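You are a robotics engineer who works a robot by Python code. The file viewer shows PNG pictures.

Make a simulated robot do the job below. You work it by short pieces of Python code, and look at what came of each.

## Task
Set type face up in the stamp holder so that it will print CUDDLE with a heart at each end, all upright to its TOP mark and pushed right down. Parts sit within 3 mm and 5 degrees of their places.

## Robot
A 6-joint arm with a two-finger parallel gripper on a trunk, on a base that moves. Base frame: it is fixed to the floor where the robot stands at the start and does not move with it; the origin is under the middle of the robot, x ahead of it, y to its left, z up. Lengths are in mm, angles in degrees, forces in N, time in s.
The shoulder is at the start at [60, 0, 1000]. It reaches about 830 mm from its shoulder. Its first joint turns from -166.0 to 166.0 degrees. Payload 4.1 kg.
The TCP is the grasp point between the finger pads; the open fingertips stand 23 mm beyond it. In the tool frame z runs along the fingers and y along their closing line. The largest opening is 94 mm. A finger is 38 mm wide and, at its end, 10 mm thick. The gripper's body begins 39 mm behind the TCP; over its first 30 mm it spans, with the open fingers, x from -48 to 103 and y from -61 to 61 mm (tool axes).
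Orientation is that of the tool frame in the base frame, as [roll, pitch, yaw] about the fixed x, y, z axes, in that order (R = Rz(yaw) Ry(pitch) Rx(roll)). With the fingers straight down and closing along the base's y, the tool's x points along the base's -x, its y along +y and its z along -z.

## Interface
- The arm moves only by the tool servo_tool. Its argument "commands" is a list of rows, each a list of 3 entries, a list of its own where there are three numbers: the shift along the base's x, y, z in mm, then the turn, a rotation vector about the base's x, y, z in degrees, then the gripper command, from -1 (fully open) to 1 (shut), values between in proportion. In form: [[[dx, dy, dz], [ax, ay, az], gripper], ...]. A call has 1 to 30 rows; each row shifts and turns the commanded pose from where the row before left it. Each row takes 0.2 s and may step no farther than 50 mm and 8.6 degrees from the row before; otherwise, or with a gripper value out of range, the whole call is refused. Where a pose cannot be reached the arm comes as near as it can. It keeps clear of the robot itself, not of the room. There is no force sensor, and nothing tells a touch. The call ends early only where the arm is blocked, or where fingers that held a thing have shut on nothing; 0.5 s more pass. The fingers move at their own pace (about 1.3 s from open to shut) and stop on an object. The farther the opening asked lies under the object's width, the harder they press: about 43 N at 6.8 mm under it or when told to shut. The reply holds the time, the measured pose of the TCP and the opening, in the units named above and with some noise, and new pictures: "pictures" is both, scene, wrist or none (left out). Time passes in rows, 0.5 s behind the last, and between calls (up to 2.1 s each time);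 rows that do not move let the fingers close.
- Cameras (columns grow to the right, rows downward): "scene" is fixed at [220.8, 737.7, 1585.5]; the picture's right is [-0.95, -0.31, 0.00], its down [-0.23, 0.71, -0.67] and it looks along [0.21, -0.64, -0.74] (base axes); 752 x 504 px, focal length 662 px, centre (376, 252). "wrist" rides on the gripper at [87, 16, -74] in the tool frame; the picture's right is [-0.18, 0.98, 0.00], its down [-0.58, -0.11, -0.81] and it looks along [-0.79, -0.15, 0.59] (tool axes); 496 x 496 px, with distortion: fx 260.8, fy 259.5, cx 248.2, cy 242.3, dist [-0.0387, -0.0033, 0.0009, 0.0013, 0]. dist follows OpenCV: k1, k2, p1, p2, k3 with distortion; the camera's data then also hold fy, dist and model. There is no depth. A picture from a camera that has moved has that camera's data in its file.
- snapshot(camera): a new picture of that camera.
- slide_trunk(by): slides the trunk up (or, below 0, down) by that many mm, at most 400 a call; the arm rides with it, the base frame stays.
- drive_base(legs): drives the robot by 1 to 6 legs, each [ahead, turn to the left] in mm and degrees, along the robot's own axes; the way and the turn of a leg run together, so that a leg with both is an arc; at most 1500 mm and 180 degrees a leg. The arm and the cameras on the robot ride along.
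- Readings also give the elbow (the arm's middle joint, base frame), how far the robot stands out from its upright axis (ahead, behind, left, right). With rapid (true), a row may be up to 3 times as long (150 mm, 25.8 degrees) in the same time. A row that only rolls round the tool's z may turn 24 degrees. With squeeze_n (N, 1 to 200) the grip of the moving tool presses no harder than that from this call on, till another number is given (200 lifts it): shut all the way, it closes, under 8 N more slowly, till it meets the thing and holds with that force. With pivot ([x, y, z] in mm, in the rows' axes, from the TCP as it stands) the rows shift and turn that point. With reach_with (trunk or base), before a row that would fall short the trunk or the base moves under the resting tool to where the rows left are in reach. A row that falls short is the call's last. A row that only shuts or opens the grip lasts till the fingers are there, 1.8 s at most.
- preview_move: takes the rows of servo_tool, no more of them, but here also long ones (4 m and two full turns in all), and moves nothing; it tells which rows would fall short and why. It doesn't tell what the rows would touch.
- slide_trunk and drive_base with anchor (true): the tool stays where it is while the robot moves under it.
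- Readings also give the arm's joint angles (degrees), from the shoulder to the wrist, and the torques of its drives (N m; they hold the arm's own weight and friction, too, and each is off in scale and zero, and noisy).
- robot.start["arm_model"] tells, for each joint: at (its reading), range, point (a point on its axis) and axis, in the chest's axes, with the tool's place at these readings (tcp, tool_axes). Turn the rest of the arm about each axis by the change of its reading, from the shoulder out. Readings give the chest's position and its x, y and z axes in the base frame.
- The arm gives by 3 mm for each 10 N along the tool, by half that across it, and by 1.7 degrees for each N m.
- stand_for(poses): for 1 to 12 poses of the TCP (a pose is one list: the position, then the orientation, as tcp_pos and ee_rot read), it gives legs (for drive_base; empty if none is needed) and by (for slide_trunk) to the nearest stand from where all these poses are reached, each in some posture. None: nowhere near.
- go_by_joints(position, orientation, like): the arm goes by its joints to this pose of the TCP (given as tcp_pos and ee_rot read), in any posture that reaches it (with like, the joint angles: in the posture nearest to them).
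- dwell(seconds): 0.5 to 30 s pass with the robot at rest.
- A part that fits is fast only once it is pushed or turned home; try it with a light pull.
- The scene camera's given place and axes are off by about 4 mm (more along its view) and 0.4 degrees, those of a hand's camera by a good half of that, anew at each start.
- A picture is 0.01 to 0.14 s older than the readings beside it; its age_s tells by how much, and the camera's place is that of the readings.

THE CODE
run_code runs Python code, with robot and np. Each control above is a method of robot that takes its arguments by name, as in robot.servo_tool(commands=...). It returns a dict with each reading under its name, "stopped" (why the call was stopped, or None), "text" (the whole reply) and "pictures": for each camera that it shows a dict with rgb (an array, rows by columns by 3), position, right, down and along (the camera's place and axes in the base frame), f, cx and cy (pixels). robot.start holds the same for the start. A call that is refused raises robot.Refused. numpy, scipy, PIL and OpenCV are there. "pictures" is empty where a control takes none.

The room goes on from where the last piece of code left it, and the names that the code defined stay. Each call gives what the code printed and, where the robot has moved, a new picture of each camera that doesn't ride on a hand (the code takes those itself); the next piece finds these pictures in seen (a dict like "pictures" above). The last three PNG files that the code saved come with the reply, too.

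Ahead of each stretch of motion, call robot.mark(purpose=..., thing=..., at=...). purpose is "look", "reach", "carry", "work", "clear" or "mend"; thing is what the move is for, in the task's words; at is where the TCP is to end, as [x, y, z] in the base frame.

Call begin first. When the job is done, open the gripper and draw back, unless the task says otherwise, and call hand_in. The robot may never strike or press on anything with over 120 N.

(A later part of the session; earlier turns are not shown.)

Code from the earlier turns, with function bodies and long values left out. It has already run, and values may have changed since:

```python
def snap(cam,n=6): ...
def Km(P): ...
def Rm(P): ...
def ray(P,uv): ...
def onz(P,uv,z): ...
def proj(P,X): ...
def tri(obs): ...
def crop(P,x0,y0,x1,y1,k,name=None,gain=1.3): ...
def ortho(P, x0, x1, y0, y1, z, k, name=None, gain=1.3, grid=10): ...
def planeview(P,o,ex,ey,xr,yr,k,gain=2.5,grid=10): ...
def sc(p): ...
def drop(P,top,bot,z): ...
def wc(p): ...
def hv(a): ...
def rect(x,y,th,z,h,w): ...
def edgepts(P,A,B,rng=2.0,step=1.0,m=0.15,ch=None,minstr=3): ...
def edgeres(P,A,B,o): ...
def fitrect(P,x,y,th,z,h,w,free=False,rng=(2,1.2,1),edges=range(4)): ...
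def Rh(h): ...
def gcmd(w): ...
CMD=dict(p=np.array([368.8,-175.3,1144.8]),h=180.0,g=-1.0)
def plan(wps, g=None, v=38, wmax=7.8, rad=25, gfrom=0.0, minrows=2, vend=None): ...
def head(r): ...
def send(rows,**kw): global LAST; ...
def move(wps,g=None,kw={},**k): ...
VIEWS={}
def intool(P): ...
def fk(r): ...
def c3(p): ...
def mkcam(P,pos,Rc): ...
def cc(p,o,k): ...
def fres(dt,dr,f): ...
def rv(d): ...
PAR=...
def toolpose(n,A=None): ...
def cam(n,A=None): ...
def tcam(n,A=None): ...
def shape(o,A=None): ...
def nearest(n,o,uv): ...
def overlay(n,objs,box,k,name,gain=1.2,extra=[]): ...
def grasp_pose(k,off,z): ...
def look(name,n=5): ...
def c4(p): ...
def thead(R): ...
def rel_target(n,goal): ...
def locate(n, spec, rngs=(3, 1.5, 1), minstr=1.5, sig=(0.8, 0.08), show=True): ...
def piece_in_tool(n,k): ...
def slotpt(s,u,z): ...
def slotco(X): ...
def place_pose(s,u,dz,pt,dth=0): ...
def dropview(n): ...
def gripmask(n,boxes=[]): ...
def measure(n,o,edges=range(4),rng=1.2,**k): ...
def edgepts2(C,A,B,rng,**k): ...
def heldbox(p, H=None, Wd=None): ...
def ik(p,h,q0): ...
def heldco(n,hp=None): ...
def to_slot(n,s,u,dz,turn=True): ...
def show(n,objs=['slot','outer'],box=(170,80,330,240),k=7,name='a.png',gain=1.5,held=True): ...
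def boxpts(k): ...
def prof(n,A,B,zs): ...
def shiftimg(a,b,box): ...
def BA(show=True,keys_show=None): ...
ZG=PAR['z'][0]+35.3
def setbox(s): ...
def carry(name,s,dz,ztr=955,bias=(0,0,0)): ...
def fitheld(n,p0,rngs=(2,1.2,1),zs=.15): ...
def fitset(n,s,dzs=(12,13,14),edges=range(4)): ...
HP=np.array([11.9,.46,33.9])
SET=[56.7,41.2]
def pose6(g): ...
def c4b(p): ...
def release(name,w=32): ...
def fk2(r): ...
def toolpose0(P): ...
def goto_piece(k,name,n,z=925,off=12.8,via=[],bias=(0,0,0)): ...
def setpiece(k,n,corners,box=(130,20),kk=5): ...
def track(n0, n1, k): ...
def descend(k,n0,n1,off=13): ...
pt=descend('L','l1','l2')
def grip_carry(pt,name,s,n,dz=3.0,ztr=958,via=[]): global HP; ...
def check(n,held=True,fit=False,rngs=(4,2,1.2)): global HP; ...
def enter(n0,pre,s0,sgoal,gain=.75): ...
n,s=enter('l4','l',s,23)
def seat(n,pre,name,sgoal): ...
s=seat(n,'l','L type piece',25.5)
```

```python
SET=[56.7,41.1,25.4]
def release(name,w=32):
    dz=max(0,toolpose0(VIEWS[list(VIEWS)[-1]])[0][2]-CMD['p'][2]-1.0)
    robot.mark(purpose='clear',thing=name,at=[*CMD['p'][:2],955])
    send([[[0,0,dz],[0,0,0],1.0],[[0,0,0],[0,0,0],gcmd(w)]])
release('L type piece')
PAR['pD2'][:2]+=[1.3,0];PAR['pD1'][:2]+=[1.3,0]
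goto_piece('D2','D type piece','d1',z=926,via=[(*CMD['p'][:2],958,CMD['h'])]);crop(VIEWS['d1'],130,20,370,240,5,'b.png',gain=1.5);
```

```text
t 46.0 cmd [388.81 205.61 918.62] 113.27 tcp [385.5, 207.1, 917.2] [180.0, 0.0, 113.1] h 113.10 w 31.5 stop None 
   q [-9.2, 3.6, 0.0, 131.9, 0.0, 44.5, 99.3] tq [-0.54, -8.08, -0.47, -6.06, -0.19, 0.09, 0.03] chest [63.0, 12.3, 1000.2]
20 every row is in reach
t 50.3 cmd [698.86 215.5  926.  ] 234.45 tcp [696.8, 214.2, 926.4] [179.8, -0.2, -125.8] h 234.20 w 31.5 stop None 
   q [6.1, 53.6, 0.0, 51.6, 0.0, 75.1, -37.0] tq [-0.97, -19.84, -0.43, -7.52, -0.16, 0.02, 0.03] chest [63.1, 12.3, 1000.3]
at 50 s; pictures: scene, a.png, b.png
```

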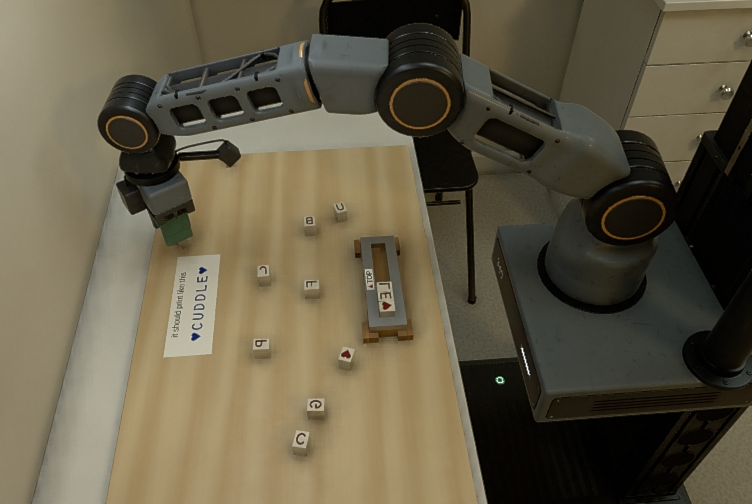

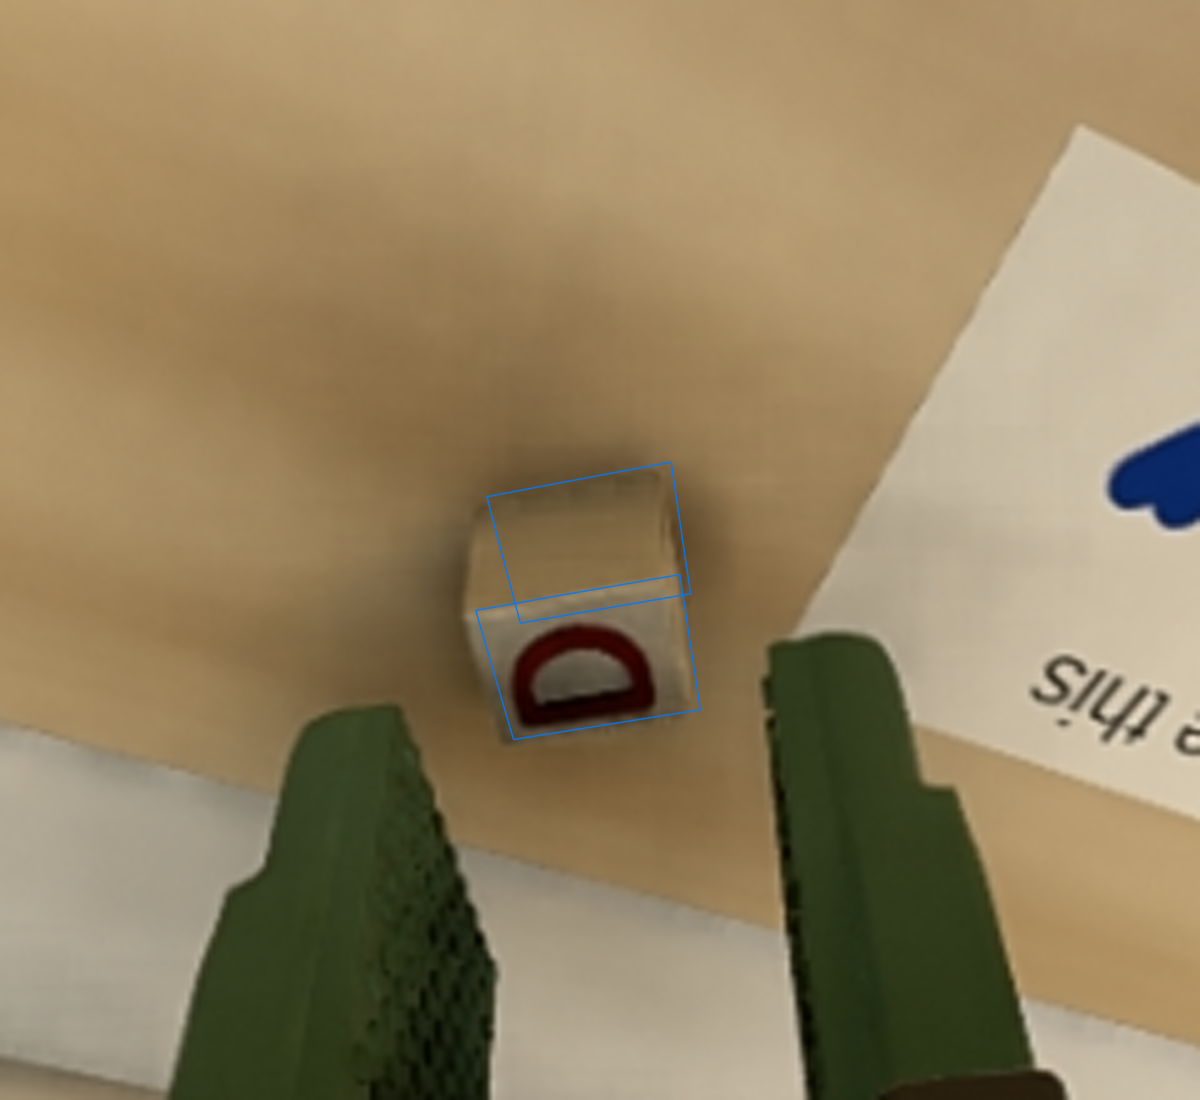

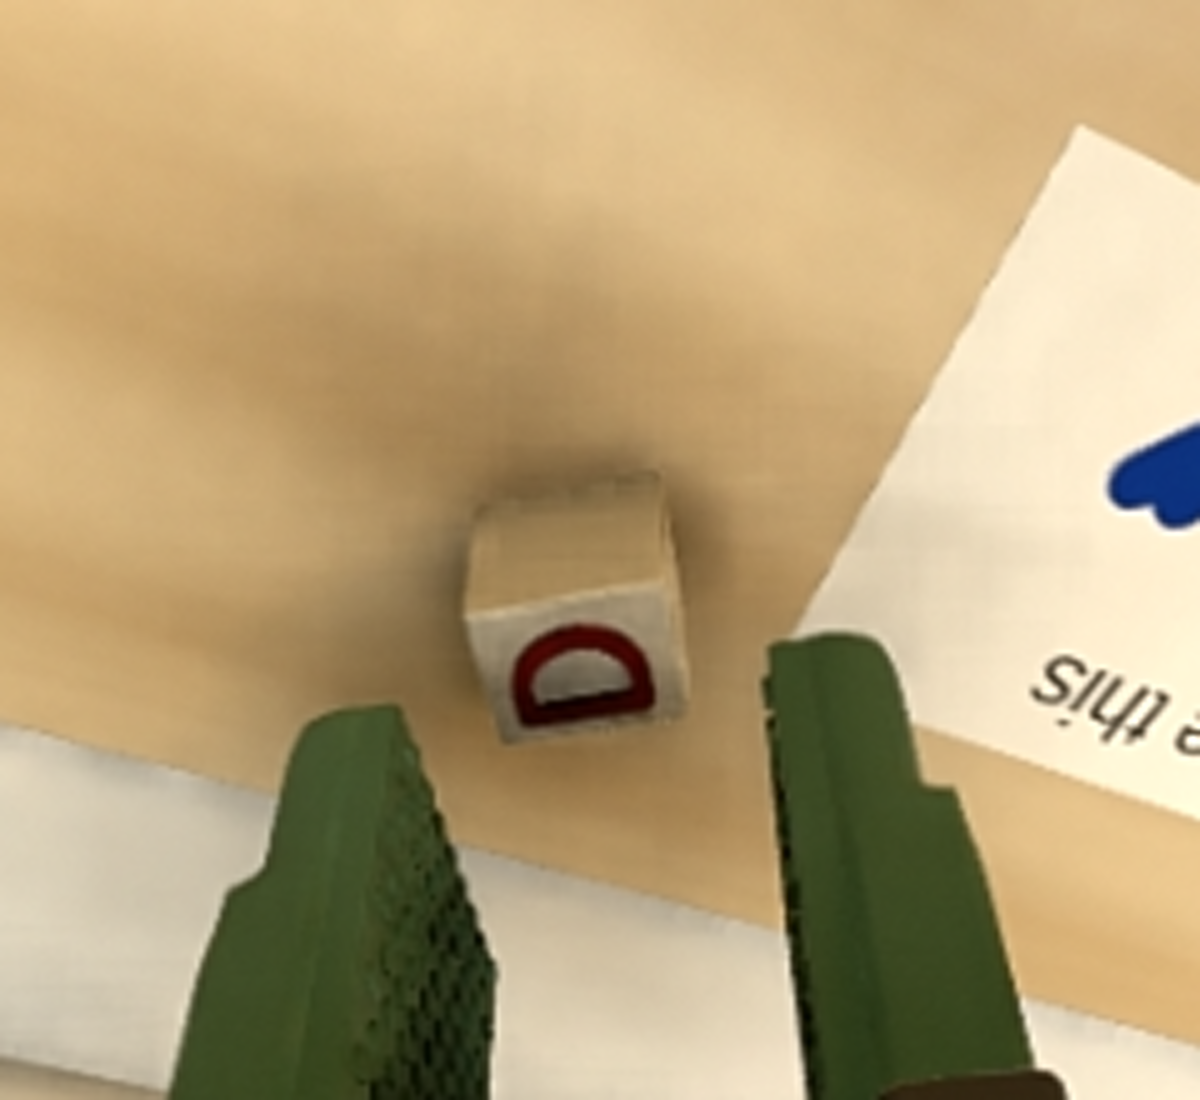

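```python
def descend(k,n0,n1,off=13):
    g=np.array(rel_target(n0,grasp_pose(k,off,ZG)));e=toolpose0(VIEWS[n0])[0]-VIEWS[n0]['cmd'][0];g[:3]+=.35*e
    move([g],v=10)
    look(n1);gripmask(n1);track(n0,n1,k)
    pt,dth=piece_in_tool(n1,k);print('in tool',pt,dth);overlay(n1,[k,'_'+k],(170,90,330,230),6,'b.png',gain=1.6);return pt
setpiece('D2','d1',[(465,615),(668,580),(688,716),(502,744)])
pt=descend('D2','d1','d2')
assert 11.5<pt[0]<15 and abs(pt[1])<3 and 33.3<pt[2]<36.8
s=grip_carry(pt,'D type piece',5.0,'d4')
```

```text
D2 [691.42 205.08 144.45] -> [692.65 204.74 890.56] 144.06480058907334 size 19.586200601356897 15.516760737289253 edge fit (array([692.61, 204.36, 145.36]), np.float64(0.35209841497579036), [28, 16, 13, 13]) (array([10.62, -1.58, 56.87]), np.float64(0.6194385629554233))
t 51.8 cmd [700.79 216.03 904.5 ] 235.07 tcp [700.3, 215.3, 904.7] [179.9, -0.2, -124.7] h 235.30 w 31.5 stop None 
   q [6.1, 55.3, 0.0, 52.0, 0.0, 72.9, -38.0] tq [-0.44, -20.86, -0.48, -7.26, -0.13, 0.06, 0.02] chest [63.0, 12.3, 1000.4]
track 0.96 [ 0. -1.]
in tool [11.81  0.26 36.68] -0.38033346036152693
t 52.5 cmd [700.79 216.03 904.5 ] 235.07 tcp [700.3, 215.4, 904.7] [179.9, -0.2, -124.7] h 235.30 w 18.9 stop None 
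   q [6.1, 55.3, 0.0, 52.0, 0.0, 72.9, -38.0] tq [-0.24, -20.39, -0.44, -7.46, -0.14, 0.11, 0.0] chest [63.0, 12.3, 1000.4]
held [12.12  0.14 36.56] rms 0.92 [(23, -0.45), (11, 0.52), (7, -0.6), (25, 0.56)]
t 57.0 cmd [394.59 189.13 933.81] 113.46 tcp [393.5, 188.5, 934.3] [179.9, 0.0, 113.3] h 113.30 w 18.6 stop None 
   q [-5.9, 1.1, 0.0, 131.4, 0.0, 47.4, 95.8] tq [0.06, -7.86, -0.47, -6.57, -0.09, 0.15, -0.04] chest [63.1, 12.3, 1000.4]
d4 d [-0.58 -0.24 -0.29  0.    0.01 -0.  ] rms 0.14 tcp [393.22 189.01 933.72] fk-cmd [-0.79  0.12  0.19]
piece in slot coords [ 5.44 -1.21  2.91] dyaw -0.17 tilt [0.01 0.09]
held [13.    0.33 36.62] rms 0.89 [(4, 0.98), (11, 0.3), (7, -0.51), (25, -0.01)]
piece in slot coords [ 5.89 -1.38  2.91] dyaw -0.17 tilt [0.01 0.09]
at 57 s; pictures: scene, b.png, a.png
```

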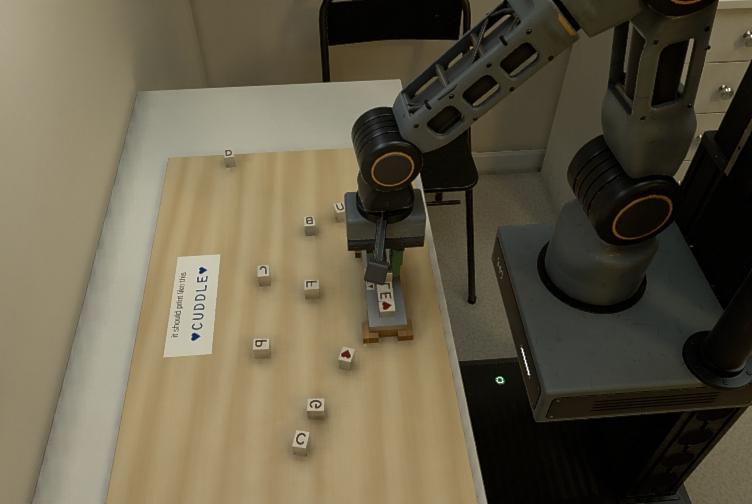

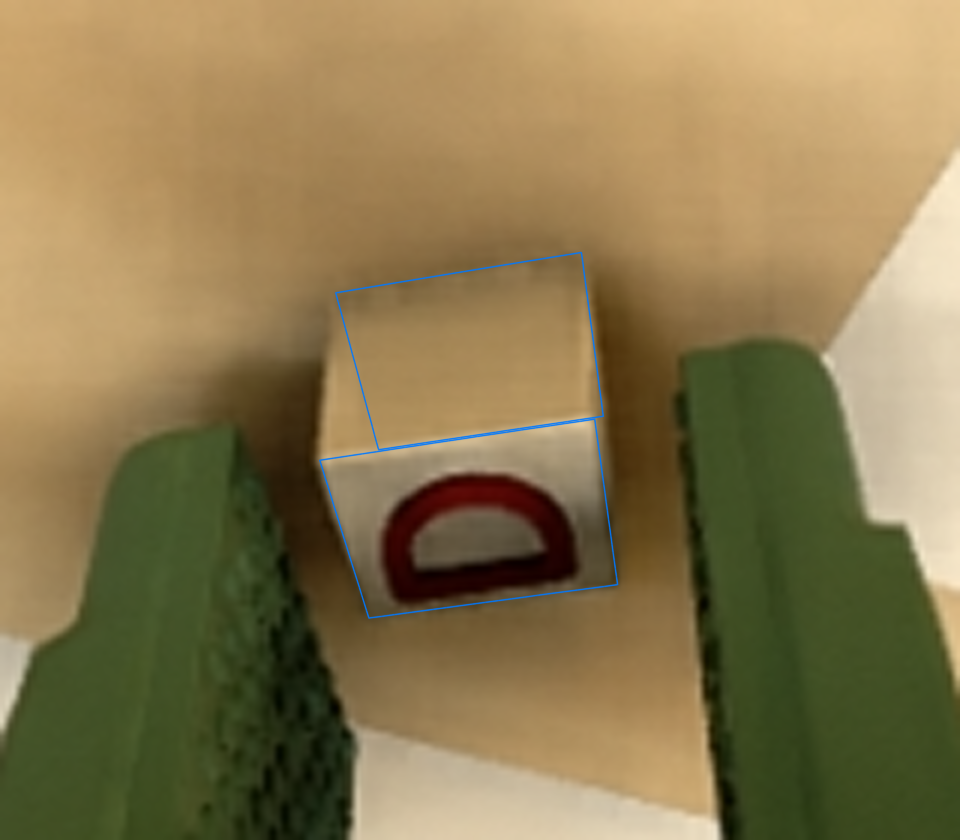

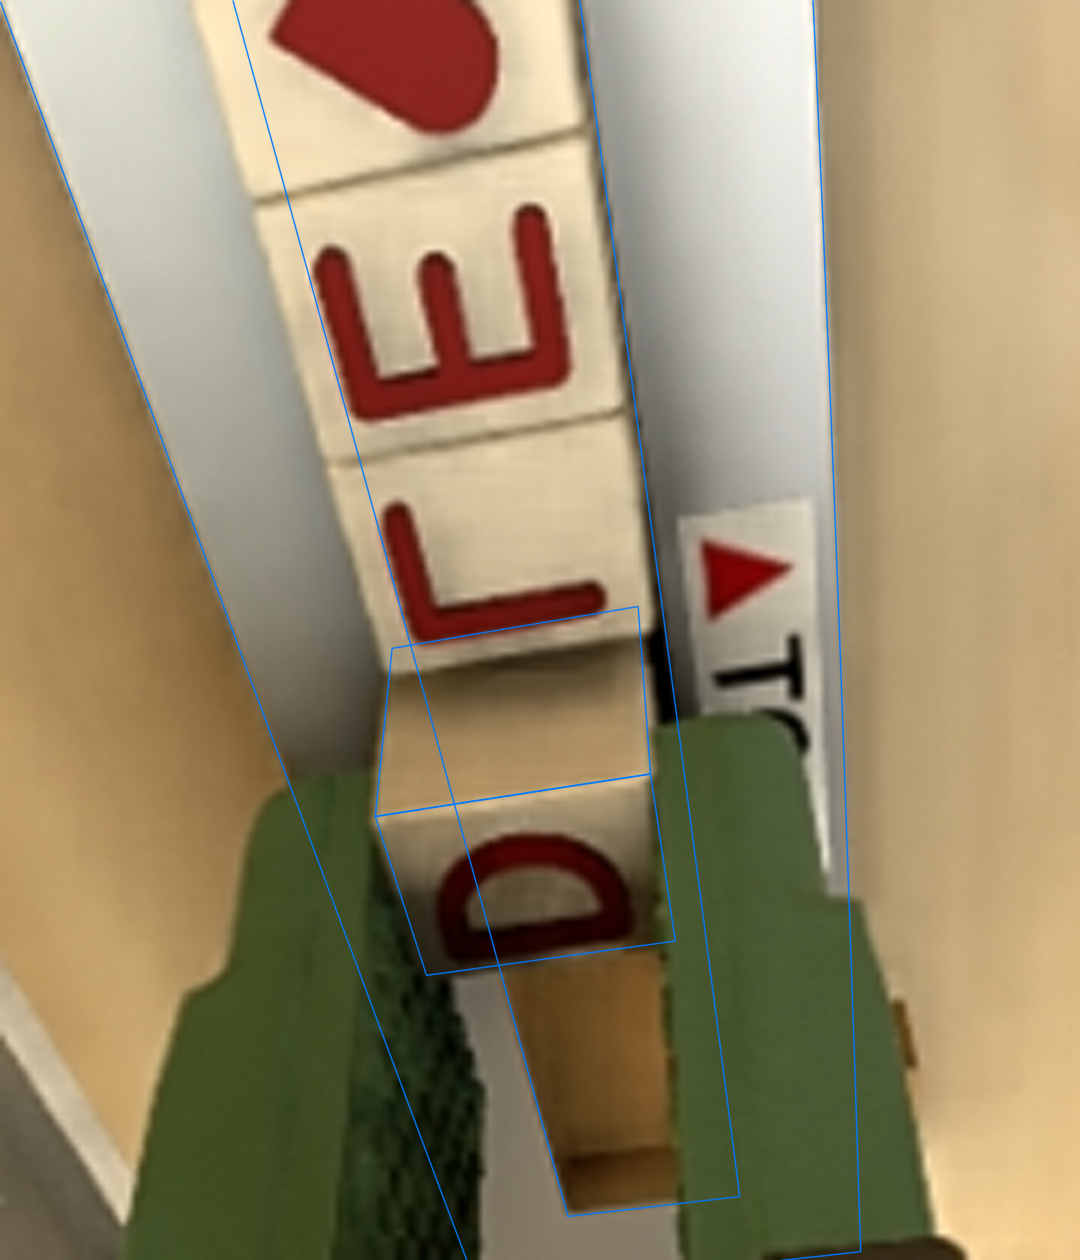

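```python
HP=np.array([13.3,.27,35.4]);s=heldco('d4')
n,s=enter('d4','d',s,7.3)
```

```text
piece in slot coords [ 6.93 -1.23  4.19] dyaw -0.17 tilt [0.01 0.09]
t 57.8 cmd [395.29 189.84 930.53] 113.64 tcp [393.4, 189.6, 930.2] [179.8, 0.0, 113.3] h 113.30 w 18.6 stop None 
   q [-5.9, 1.6, 0.0, 131.6, 0.0, 46.6, 95.8] tq [-0.53, -7.8, -0.5, -6.04, -0.12, -0.03, 0.04] chest [63.0, 12.3, 1000.3]
d5 d [-0.59 -0.24 -0.2   0.01  0.01  0.02] rms 0.12 tcp [393.61 189.28 930.06] fk-cmd [-1.1  -0.31 -0.26]
piece in slot coords [ 7.04 -0.71  0.54] dyaw -0.15 tilt [0.03 0.2 ]
t 59.1 cmd [395.64 190.82 925.79] 113.64 tcp [394.8, 190.9, 926.7] [179.8, 0.0, 113.3] h 113.30 w 18.6 stop None 
   q [-6.1, 2.3, 0.0, 131.6, 0.0, 45.9, 96.0] tq [-0.3, -7.72, -0.45, -5.95, -0.11, -0.03, 0.02] chest [63.0, 12.3, 1000.3]
d6 d [-1.   -0.37 -0.07  0.01  0.01  0.02] rms 0.14 tcp [393.77 190.74 926.31] fk-cmd [-0.87  0.29  0.59]
piece in slot coords [ 8.31  0.01 -3.21] dyaw -0.15 tilt [0.04 0.2 ]
slip (0.9923565113065497, array([0.05, 0.02]))
at 59 s; pictures: scene, b.png, a.png
```

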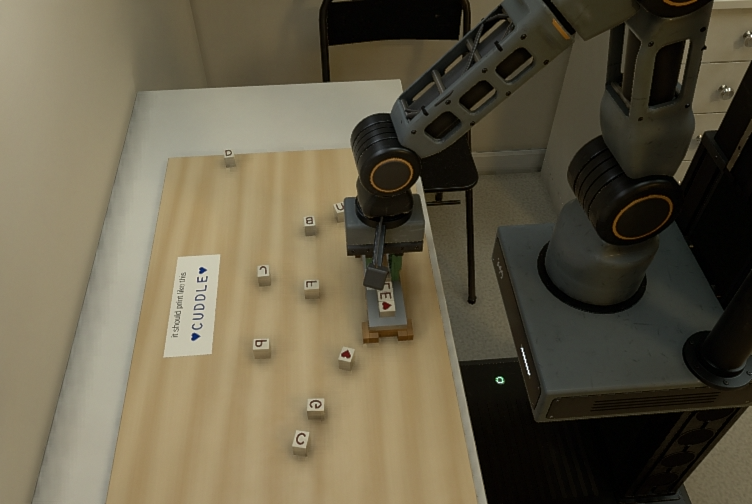

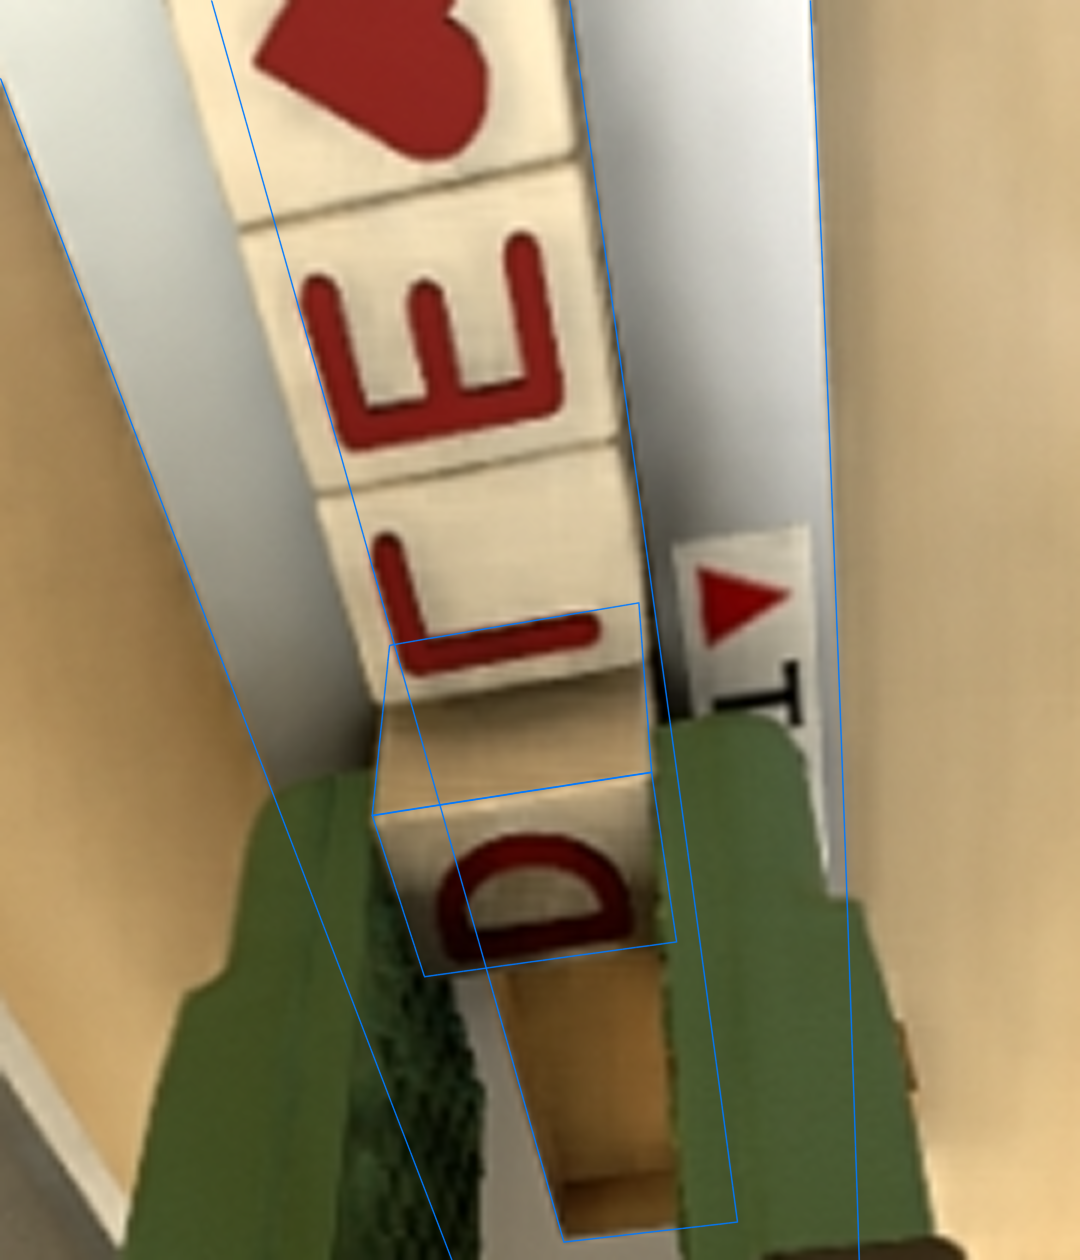

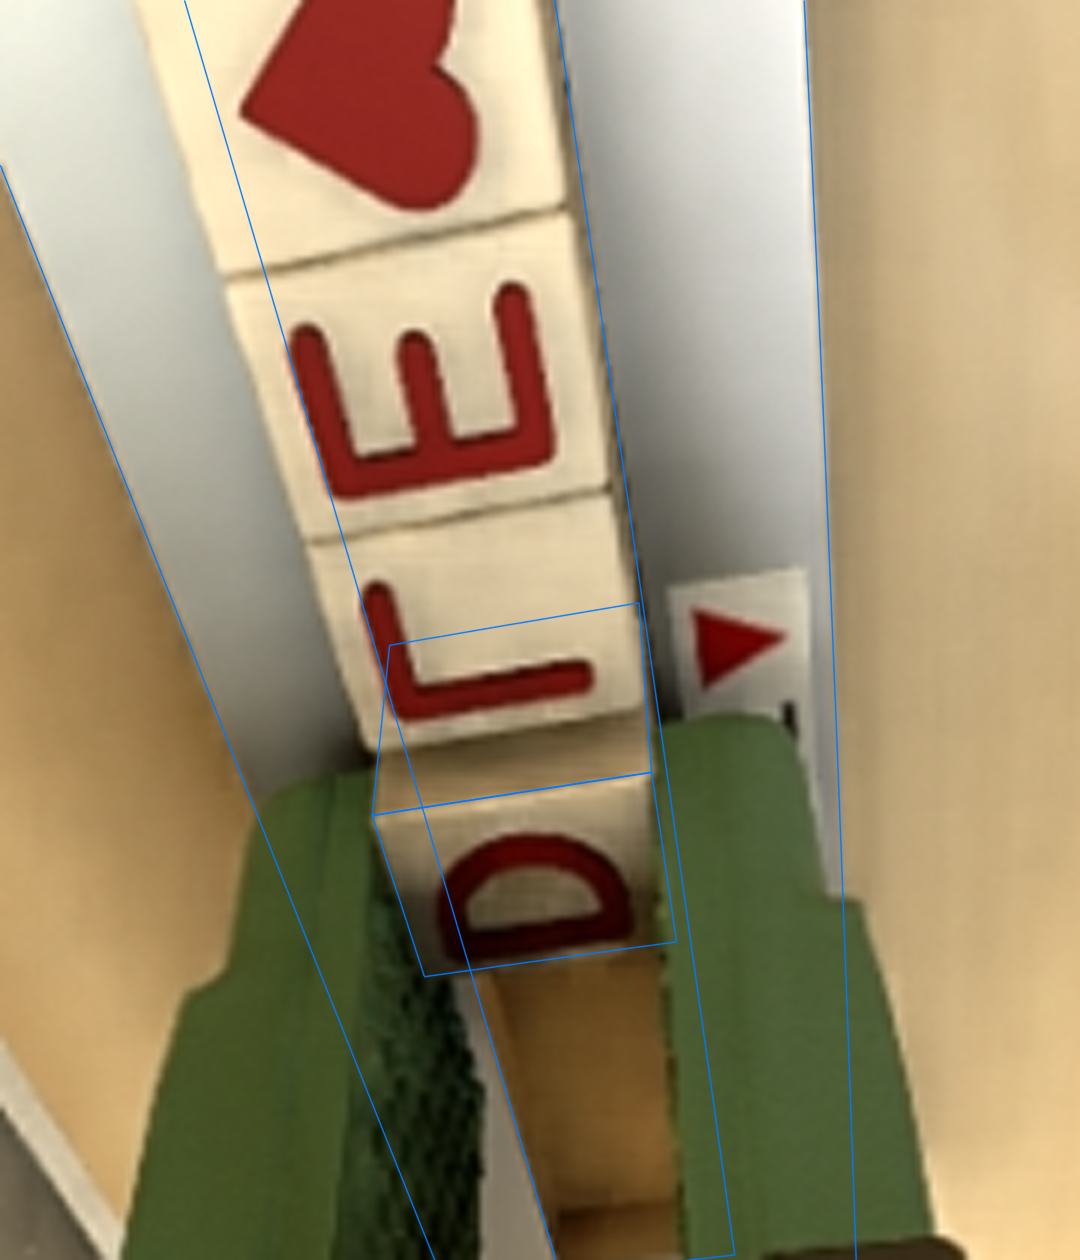

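```python
s=seat(n,'d','D type piece',9.4)
assert s[2]<-7.9
SET.append(s[0]);release('D type piece')
goto_piece('D1','second D type piece','f1',z=926,via=[(*CMD['p'][:2],958,CMD['h'])]);crop(VIEWS['f1'],130,20,370,240,5,'c.png',gain=1.5);
```

```text
t 60.4 cmd [395.2  191.81 916.5 ] 113.64 tcp [393.5, 192.2, 920.8] [179.6, -0.3, 113.3] h 113.30 w 18.6 stop None 
   q [-6.2, 2.9, 0.0, 132.1, 0.2, 44.6, 95.9] tq [-0.48, -2.78, -0.43, -1.93, 0.06, 0.23, -0.05] chest [62.7, 12.0, 1000.6]
d7 d [-0.53 -0.22 -0.2   0.    0.   -0.02] rms 0.12 tcp [393.36 191.37 921.06] fk-cmd [-1.31 -0.23  4.75]
piece in slot coords [ 9.15  0.02 -8.43] dyaw -0.14 tilt [0.19 0.41]
slip (0.9915661149720931, array([-0.02, -0.01]))
t 61.3 cmd [395.2  191.81 920.25] 113.64 tcp [392.4, 190.9, 919.3] [180.0, 0.0, 113.5] h 113.50 w 31.9 stop None 
   q [-6.3, 2.9, 0.0, 132.2, 0.0, 45.0, 95.9] tq [0.22, -8.41, -0.43, -6.14, -0.06, 0.17, -0.03] chest [63.0, 12.3, 1000.3]
17 every row is in reach
t 65.1 cmd [719.22  30.65 926.  ] 212.52 tcp [716.1, 31.4, 925.0] [179.7, 0.0, -147.7] h 212.30 w 31.9 stop None 
   q [23.7, 51.7, 0.0, 55.0, 0.3, 73.4, -33.0] tq [-0.45, -20.54, -0.44, -7.29, -0.15, -0.01, 0.04] chest [63.1, 12.2, 1000.4]
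at 65 s; pictures: scene, b.png, a.png, c.png
```

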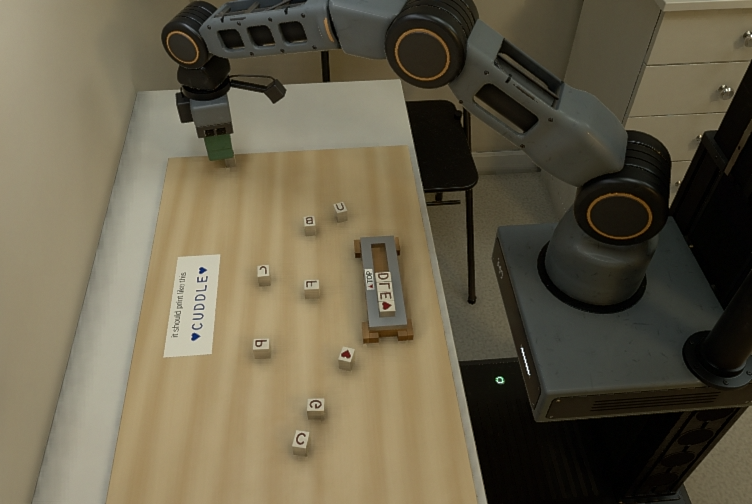

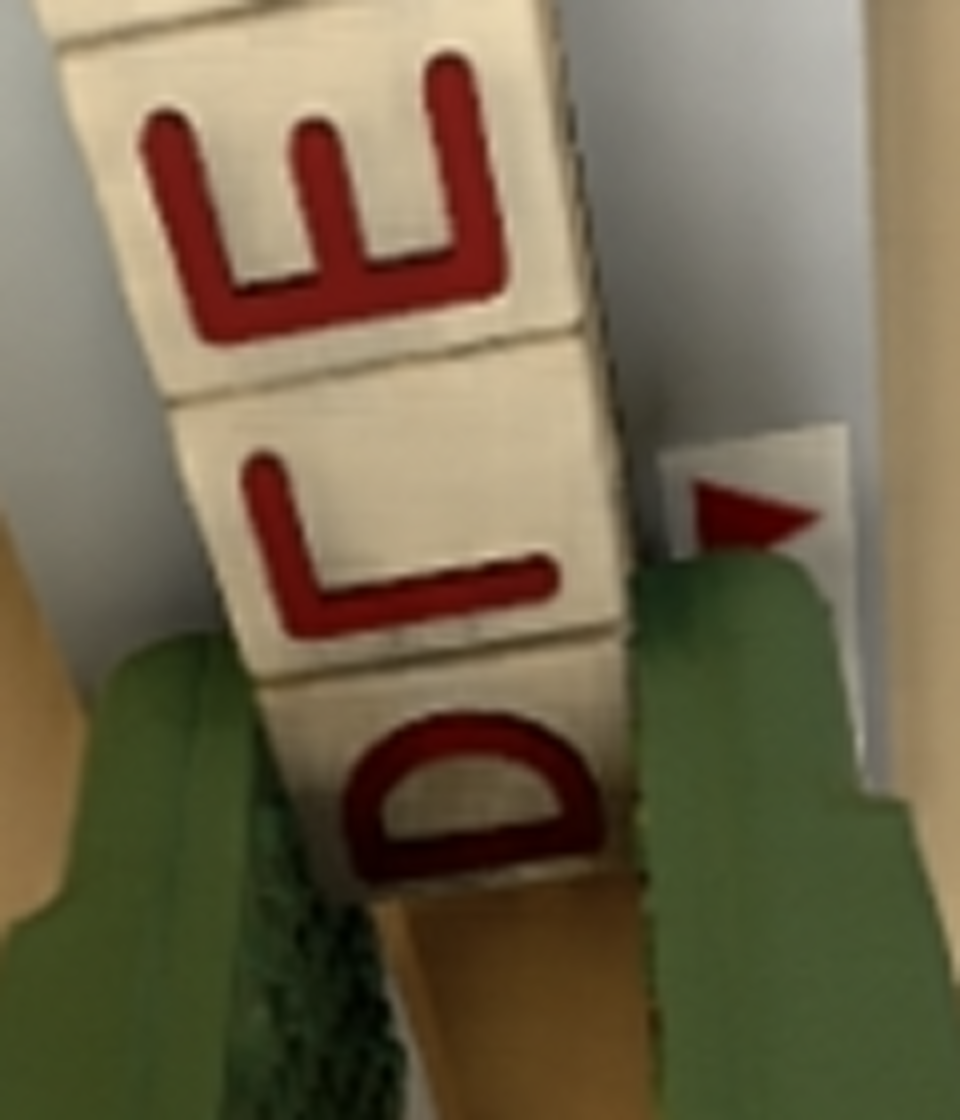

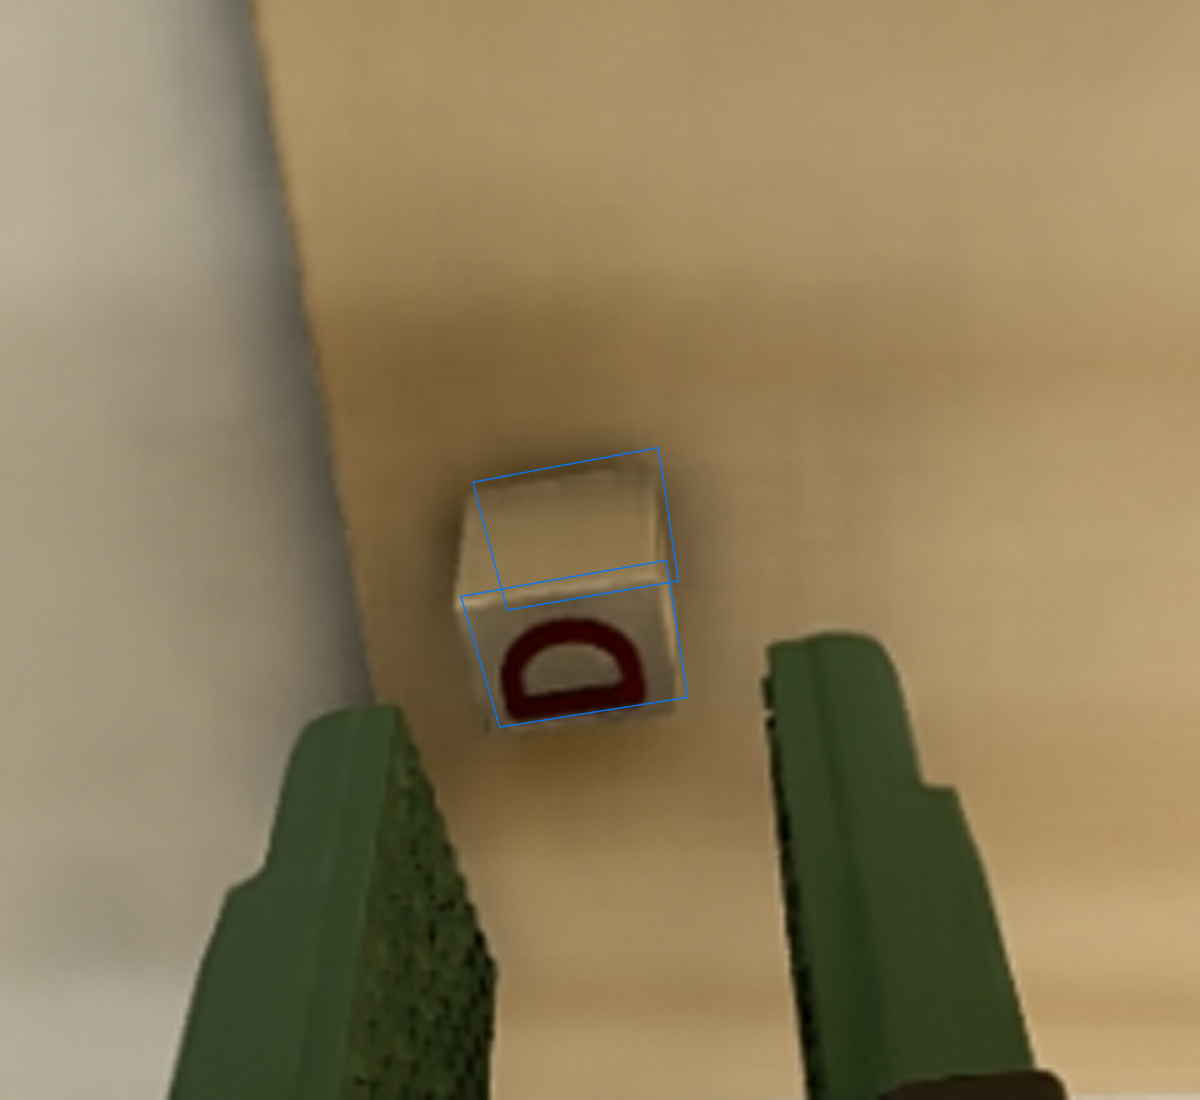

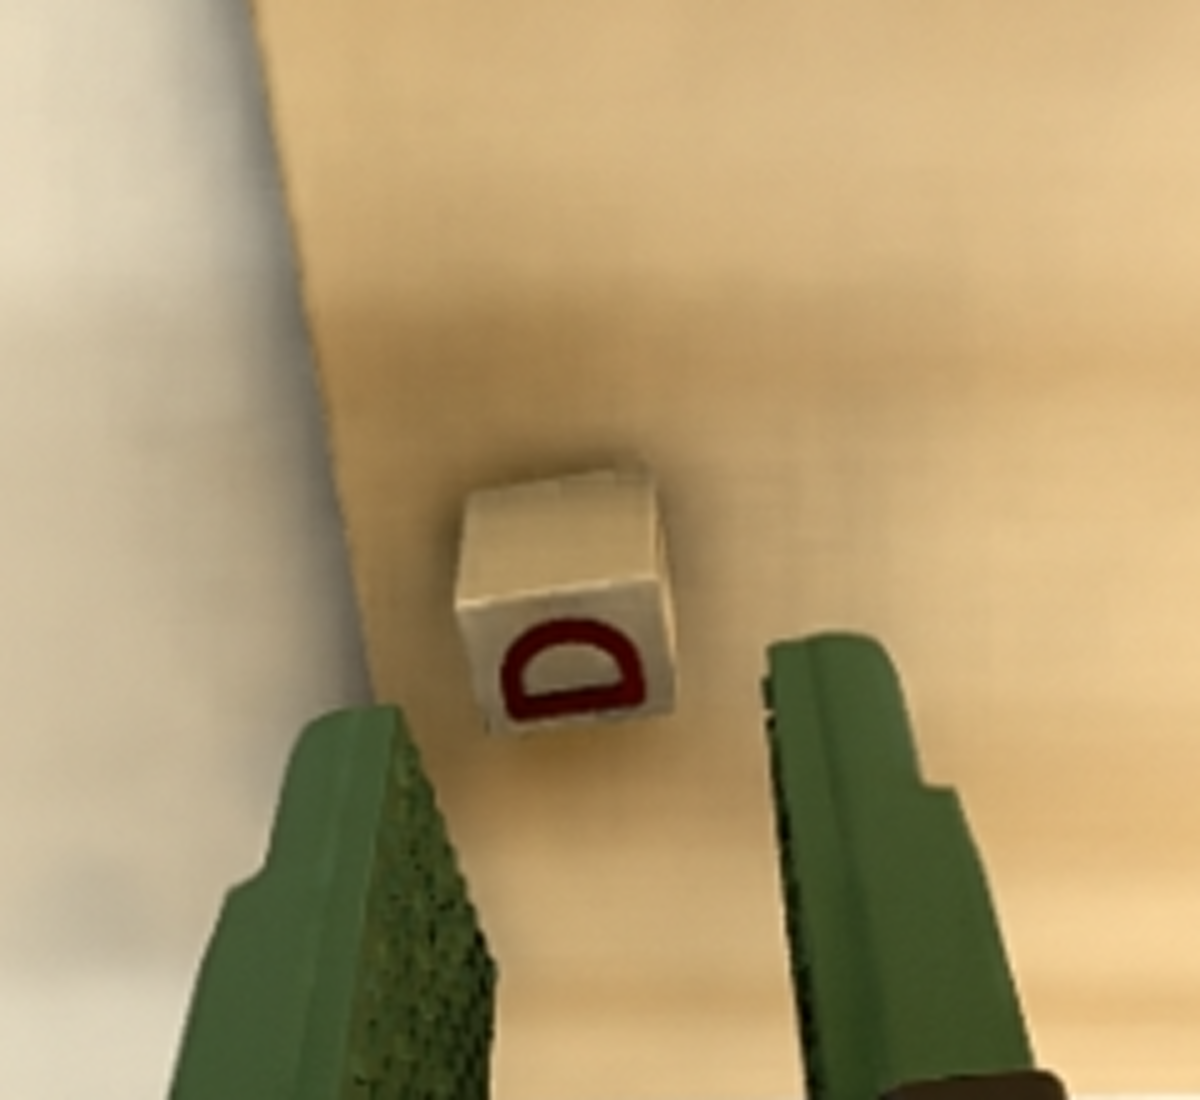

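```python
setpiece('D1','f1',[(455,604),(658,574),(677,711),(489,735)])
pt=descend('D1','f1','f2')
assert 11.5<pt[0]<15 and abs(pt[1])<3 and 33.3<pt[2]<37
s=grip_carry(pt,'second D type piece',-11.5,'f4')
```

```text
D1 [708.43  23.77 122.52] -> [709.92  23.47 890.56] 120.6853225565456 size 19.542811713614217 15.561563988369805 edge fit (array([710.27,  23.63, 119.86]), np.float64(0.2668080522050986), [28, 14, 21, 18]) (array([11.3 , -2.47, 57.09]), np.float64(-2.1337076462600635))
t 66.5 cmd [721.85  29.61 904.31] 210.39 tcp [719.7, 29.5, 903.7] [179.7, 0.0, -149.4] h 210.60 w 31.9 stop None 
   q [23.9, 53.5, 0.0, 55.5, 0.3, 71.2, -31.4] tq [-0.15, -19.97, -0.47, -7.71, -0.12, 0.11, -0.02] chest [63.1, 12.3, 1000.4]
track 0.98 [-0.33  0.83]
in tool [12.64 -0.32 35.39] -0.32274589817643573
t 67.2 cmd [721.85  29.61 904.31] 210.39 tcp [719.8, 29.5, 903.6] [179.6, 0.0, -149.9] h 210.10 w 18.9 stop None 
   q [23.9, 53.5, 0.0, 55.5, 0.3, 71.1, -30.9] tq [-0.24, -20.3, -0.43, -7.48, -0.13, 0.11, -0.02] chest [63.1, 12.2, 1000.3]
held [13.73  0.44 35.36] rms 0.55 [(29, 0.99), (11, 0.19), (11, -0.37), (24, -0.11)]
t 71.1 cmd [401.49 173.24 932.52] 113.46 tcp [400.6, 173.4, 931.4] [179.7, -0.2, 113.6] h 113.60 w 18.9 stop None 
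   q [-2.7, 0.9, 0.0, 132.0, 0.2, 46.8, 92.2] tq [-0.44, -7.4, -0.46, -6.5, -0.11, -0.04, 0.0] chest [62.9, 12.2, 1000.4]
f4 d [-0.54 -0.59 -0.05  0.01  0.01 -0.01] rms 0.17 tcp [399.32 172.53 932.32] fk-cmd [-1.62 -0.11 -0.15]
piece in slot coords [-11.18  -2.1    2.84] dyaw 0.09 tilt [0.16 0.3 ]
held [12.86  0.1  35.32] rms 0.62 [(16, -0.54), (11, 0.19), (5, -0.29), (18, 0.41)]
piece in slot coords [-11.22  -2.5    2.83] dyaw 0.09 tilt [0.16 0.3 ]
at 71 s; pictures: scene, b.png, a.png
```

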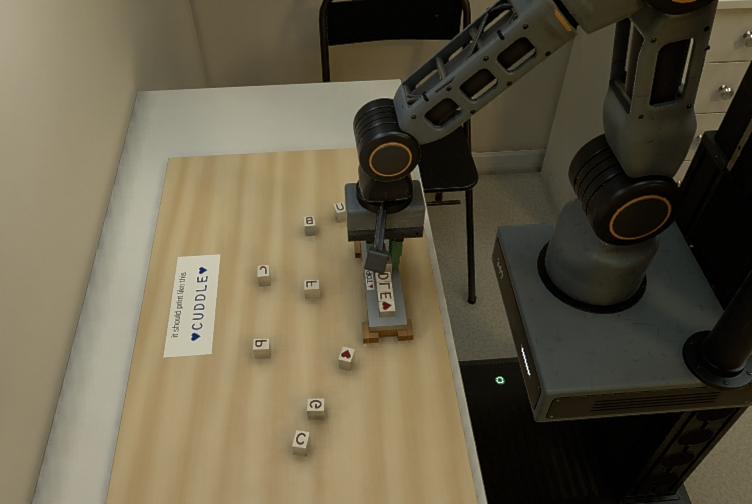

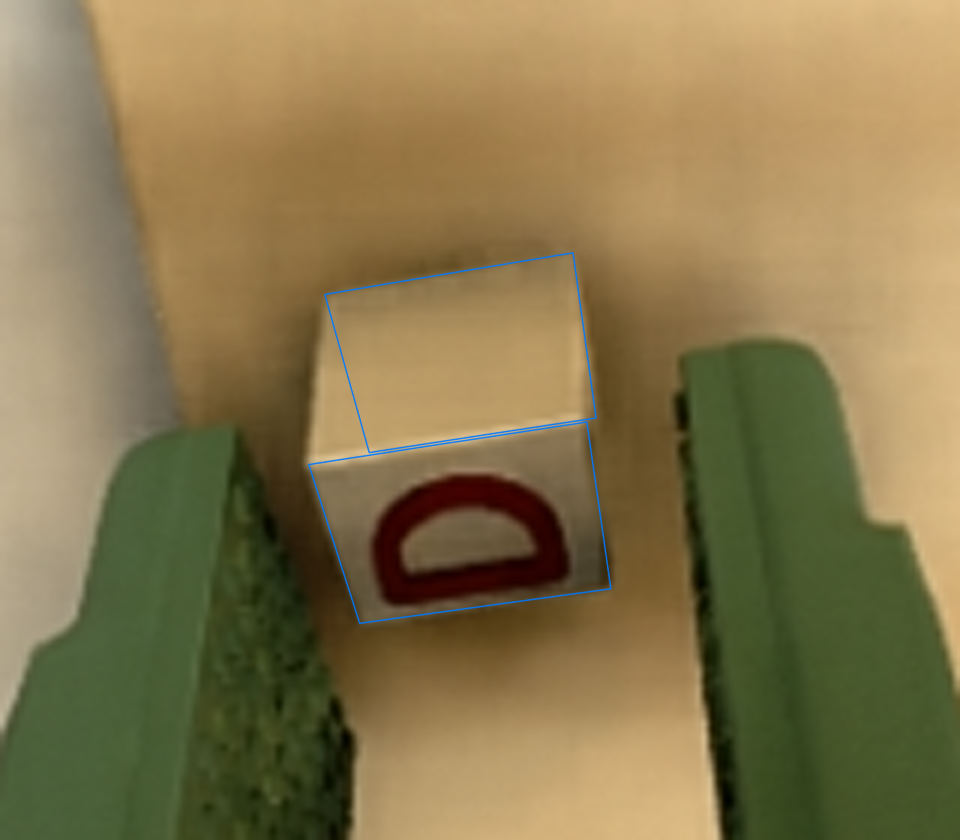

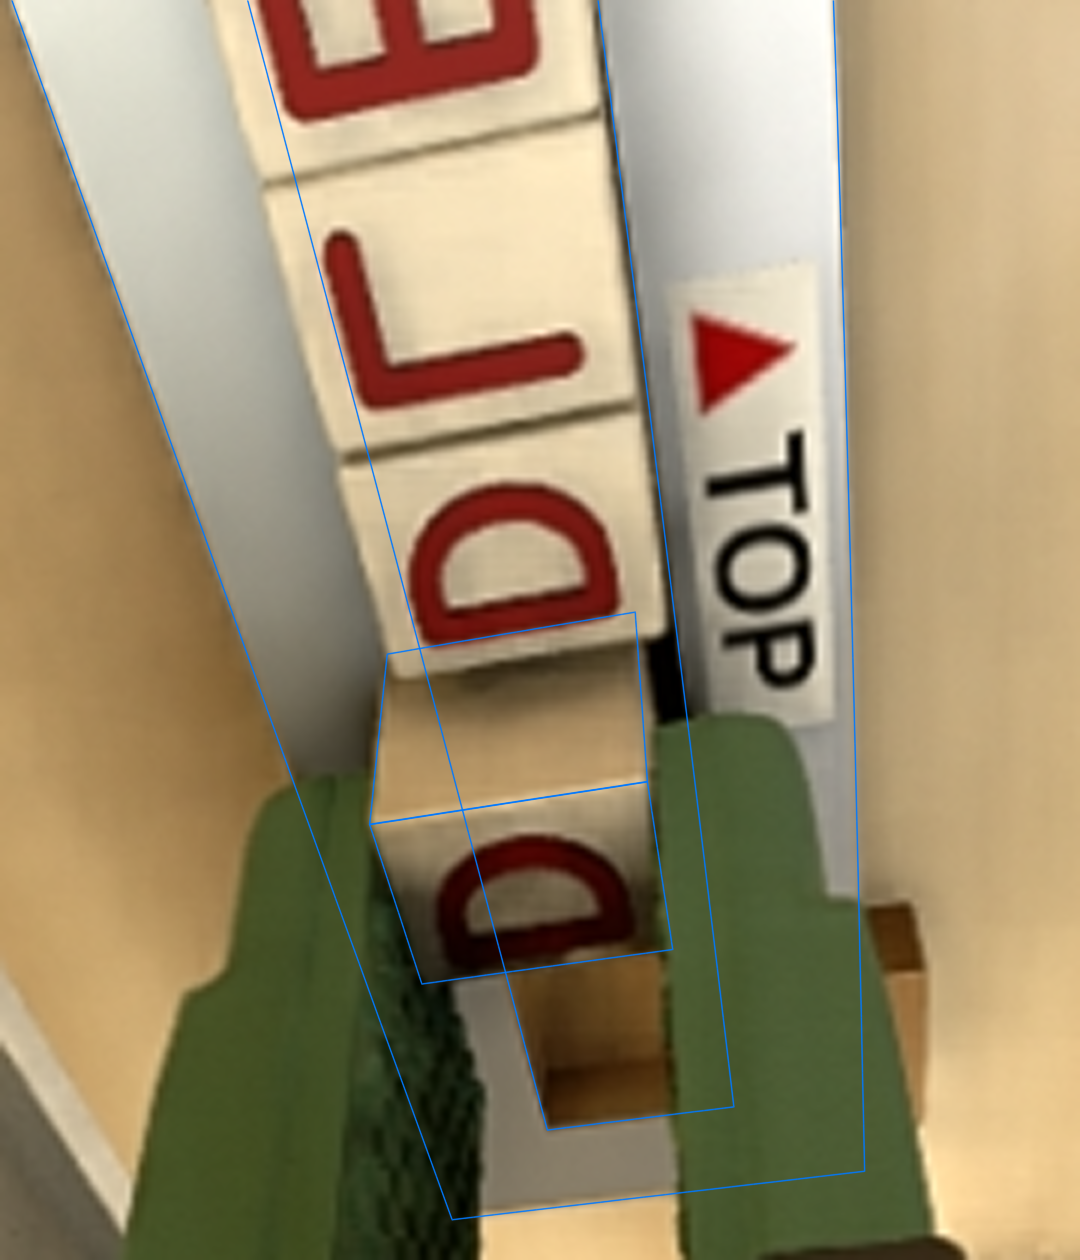

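```python
print(shiftimg('d4','f4',(232,166,266,186)))
HP=np.array([13.25,.28,35.3]);s=heldco('f4')
n,s=enter('f4','f',s,-9.0)
assert s[2]<-2.5
s=seat(n,'f','second D type piece',-6.4)
```

```text
(0.9905480003333765, array([0.  , 0.41]))
piece in slot coords [-10.57  -2.12   2.92] dyaw 0.09 tilt [0.16 0.3 ]
t 72.0 cmd [402.32 175.31 930.5 ] 113.38 tcp [401.3, 175.6, 929.4] [179.7, -0.2, 113.7] h 113.70 w 18.9 stop None 
   q [-2.8, 1.5, 0.0, 131.8, 0.2, 46.4, 92.3] tq [-0.55, -7.72, -0.4, -6.1, -0.15, 0.01, 0.03] chest [63.1, 12.3, 1000.3]
f5 d [-0.38 -0.47  0.03  0.02  0.01 -0.  ] rms 0.16 tcp [401.08 174.04 929.86] fk-cmd [-0.86 -0.8  -0.67]
piece in slot coords [-9.88  0.08  0.47] dyaw 0.09 tilt [0.17 0.29]
t 73.2 cmd [401.7  176.54 925.83] 113.38 tcp [400.7, 176.1, 924.7] [179.7, -0.2, 113.7] h 113.70 w 18.9 stop None 
   q [-3.0, 2.1, 0.0, 132.0, 0.2, 45.5, 92.5] tq [-0.41, -7.68, -0.41, -5.9, -0.14, -0.02, 0.0] chest [63.1, 12.3, 1000.3]
f6 d [-1.12 -0.34 -0.23  0.01  0.01  0.01] rms 0.20 tcp [400.47 175.45 925.38] fk-cmd [-0.11 -0.75 -0.22]
piece in slot coords [-8.34  0.14 -4.02] dyaw 0.10 tilt [0.17 0.39]
slip (0.9939546141710645, array([-0.03,  0.01]))
t 74.6 cmd [400.8  178.27 917.34] 113.38 tcp [401.2, 178.5, 920.5] [179.7, -0.3, 113.6] h 113.60 w 18.9 stop None 
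   q [-3.2, 2.9, 0.0, 132.2, 0.3, 44.5, 92.6] tq [-0.17, -4.84, -0.45, -3.91, 0.0, -0.31, -0.02] chest [62.7, 12.1, 1000.5]
f7 d [-1.37 -0.46 -0.24 -0.01 -0.04 -0.16] rms 0.28 tcp [399.85 176.62 920.43] fk-cmd [ 0.43 -1.19  3.32]
piece in slot coords [-7.    0.12 -8.96] dyaw -0.05 tilt [0.21 0.45]
slip (0.9951804494786892, array([-0.01, -0.04]))
at 75 s; pictures: scene, a.png, b.png
```

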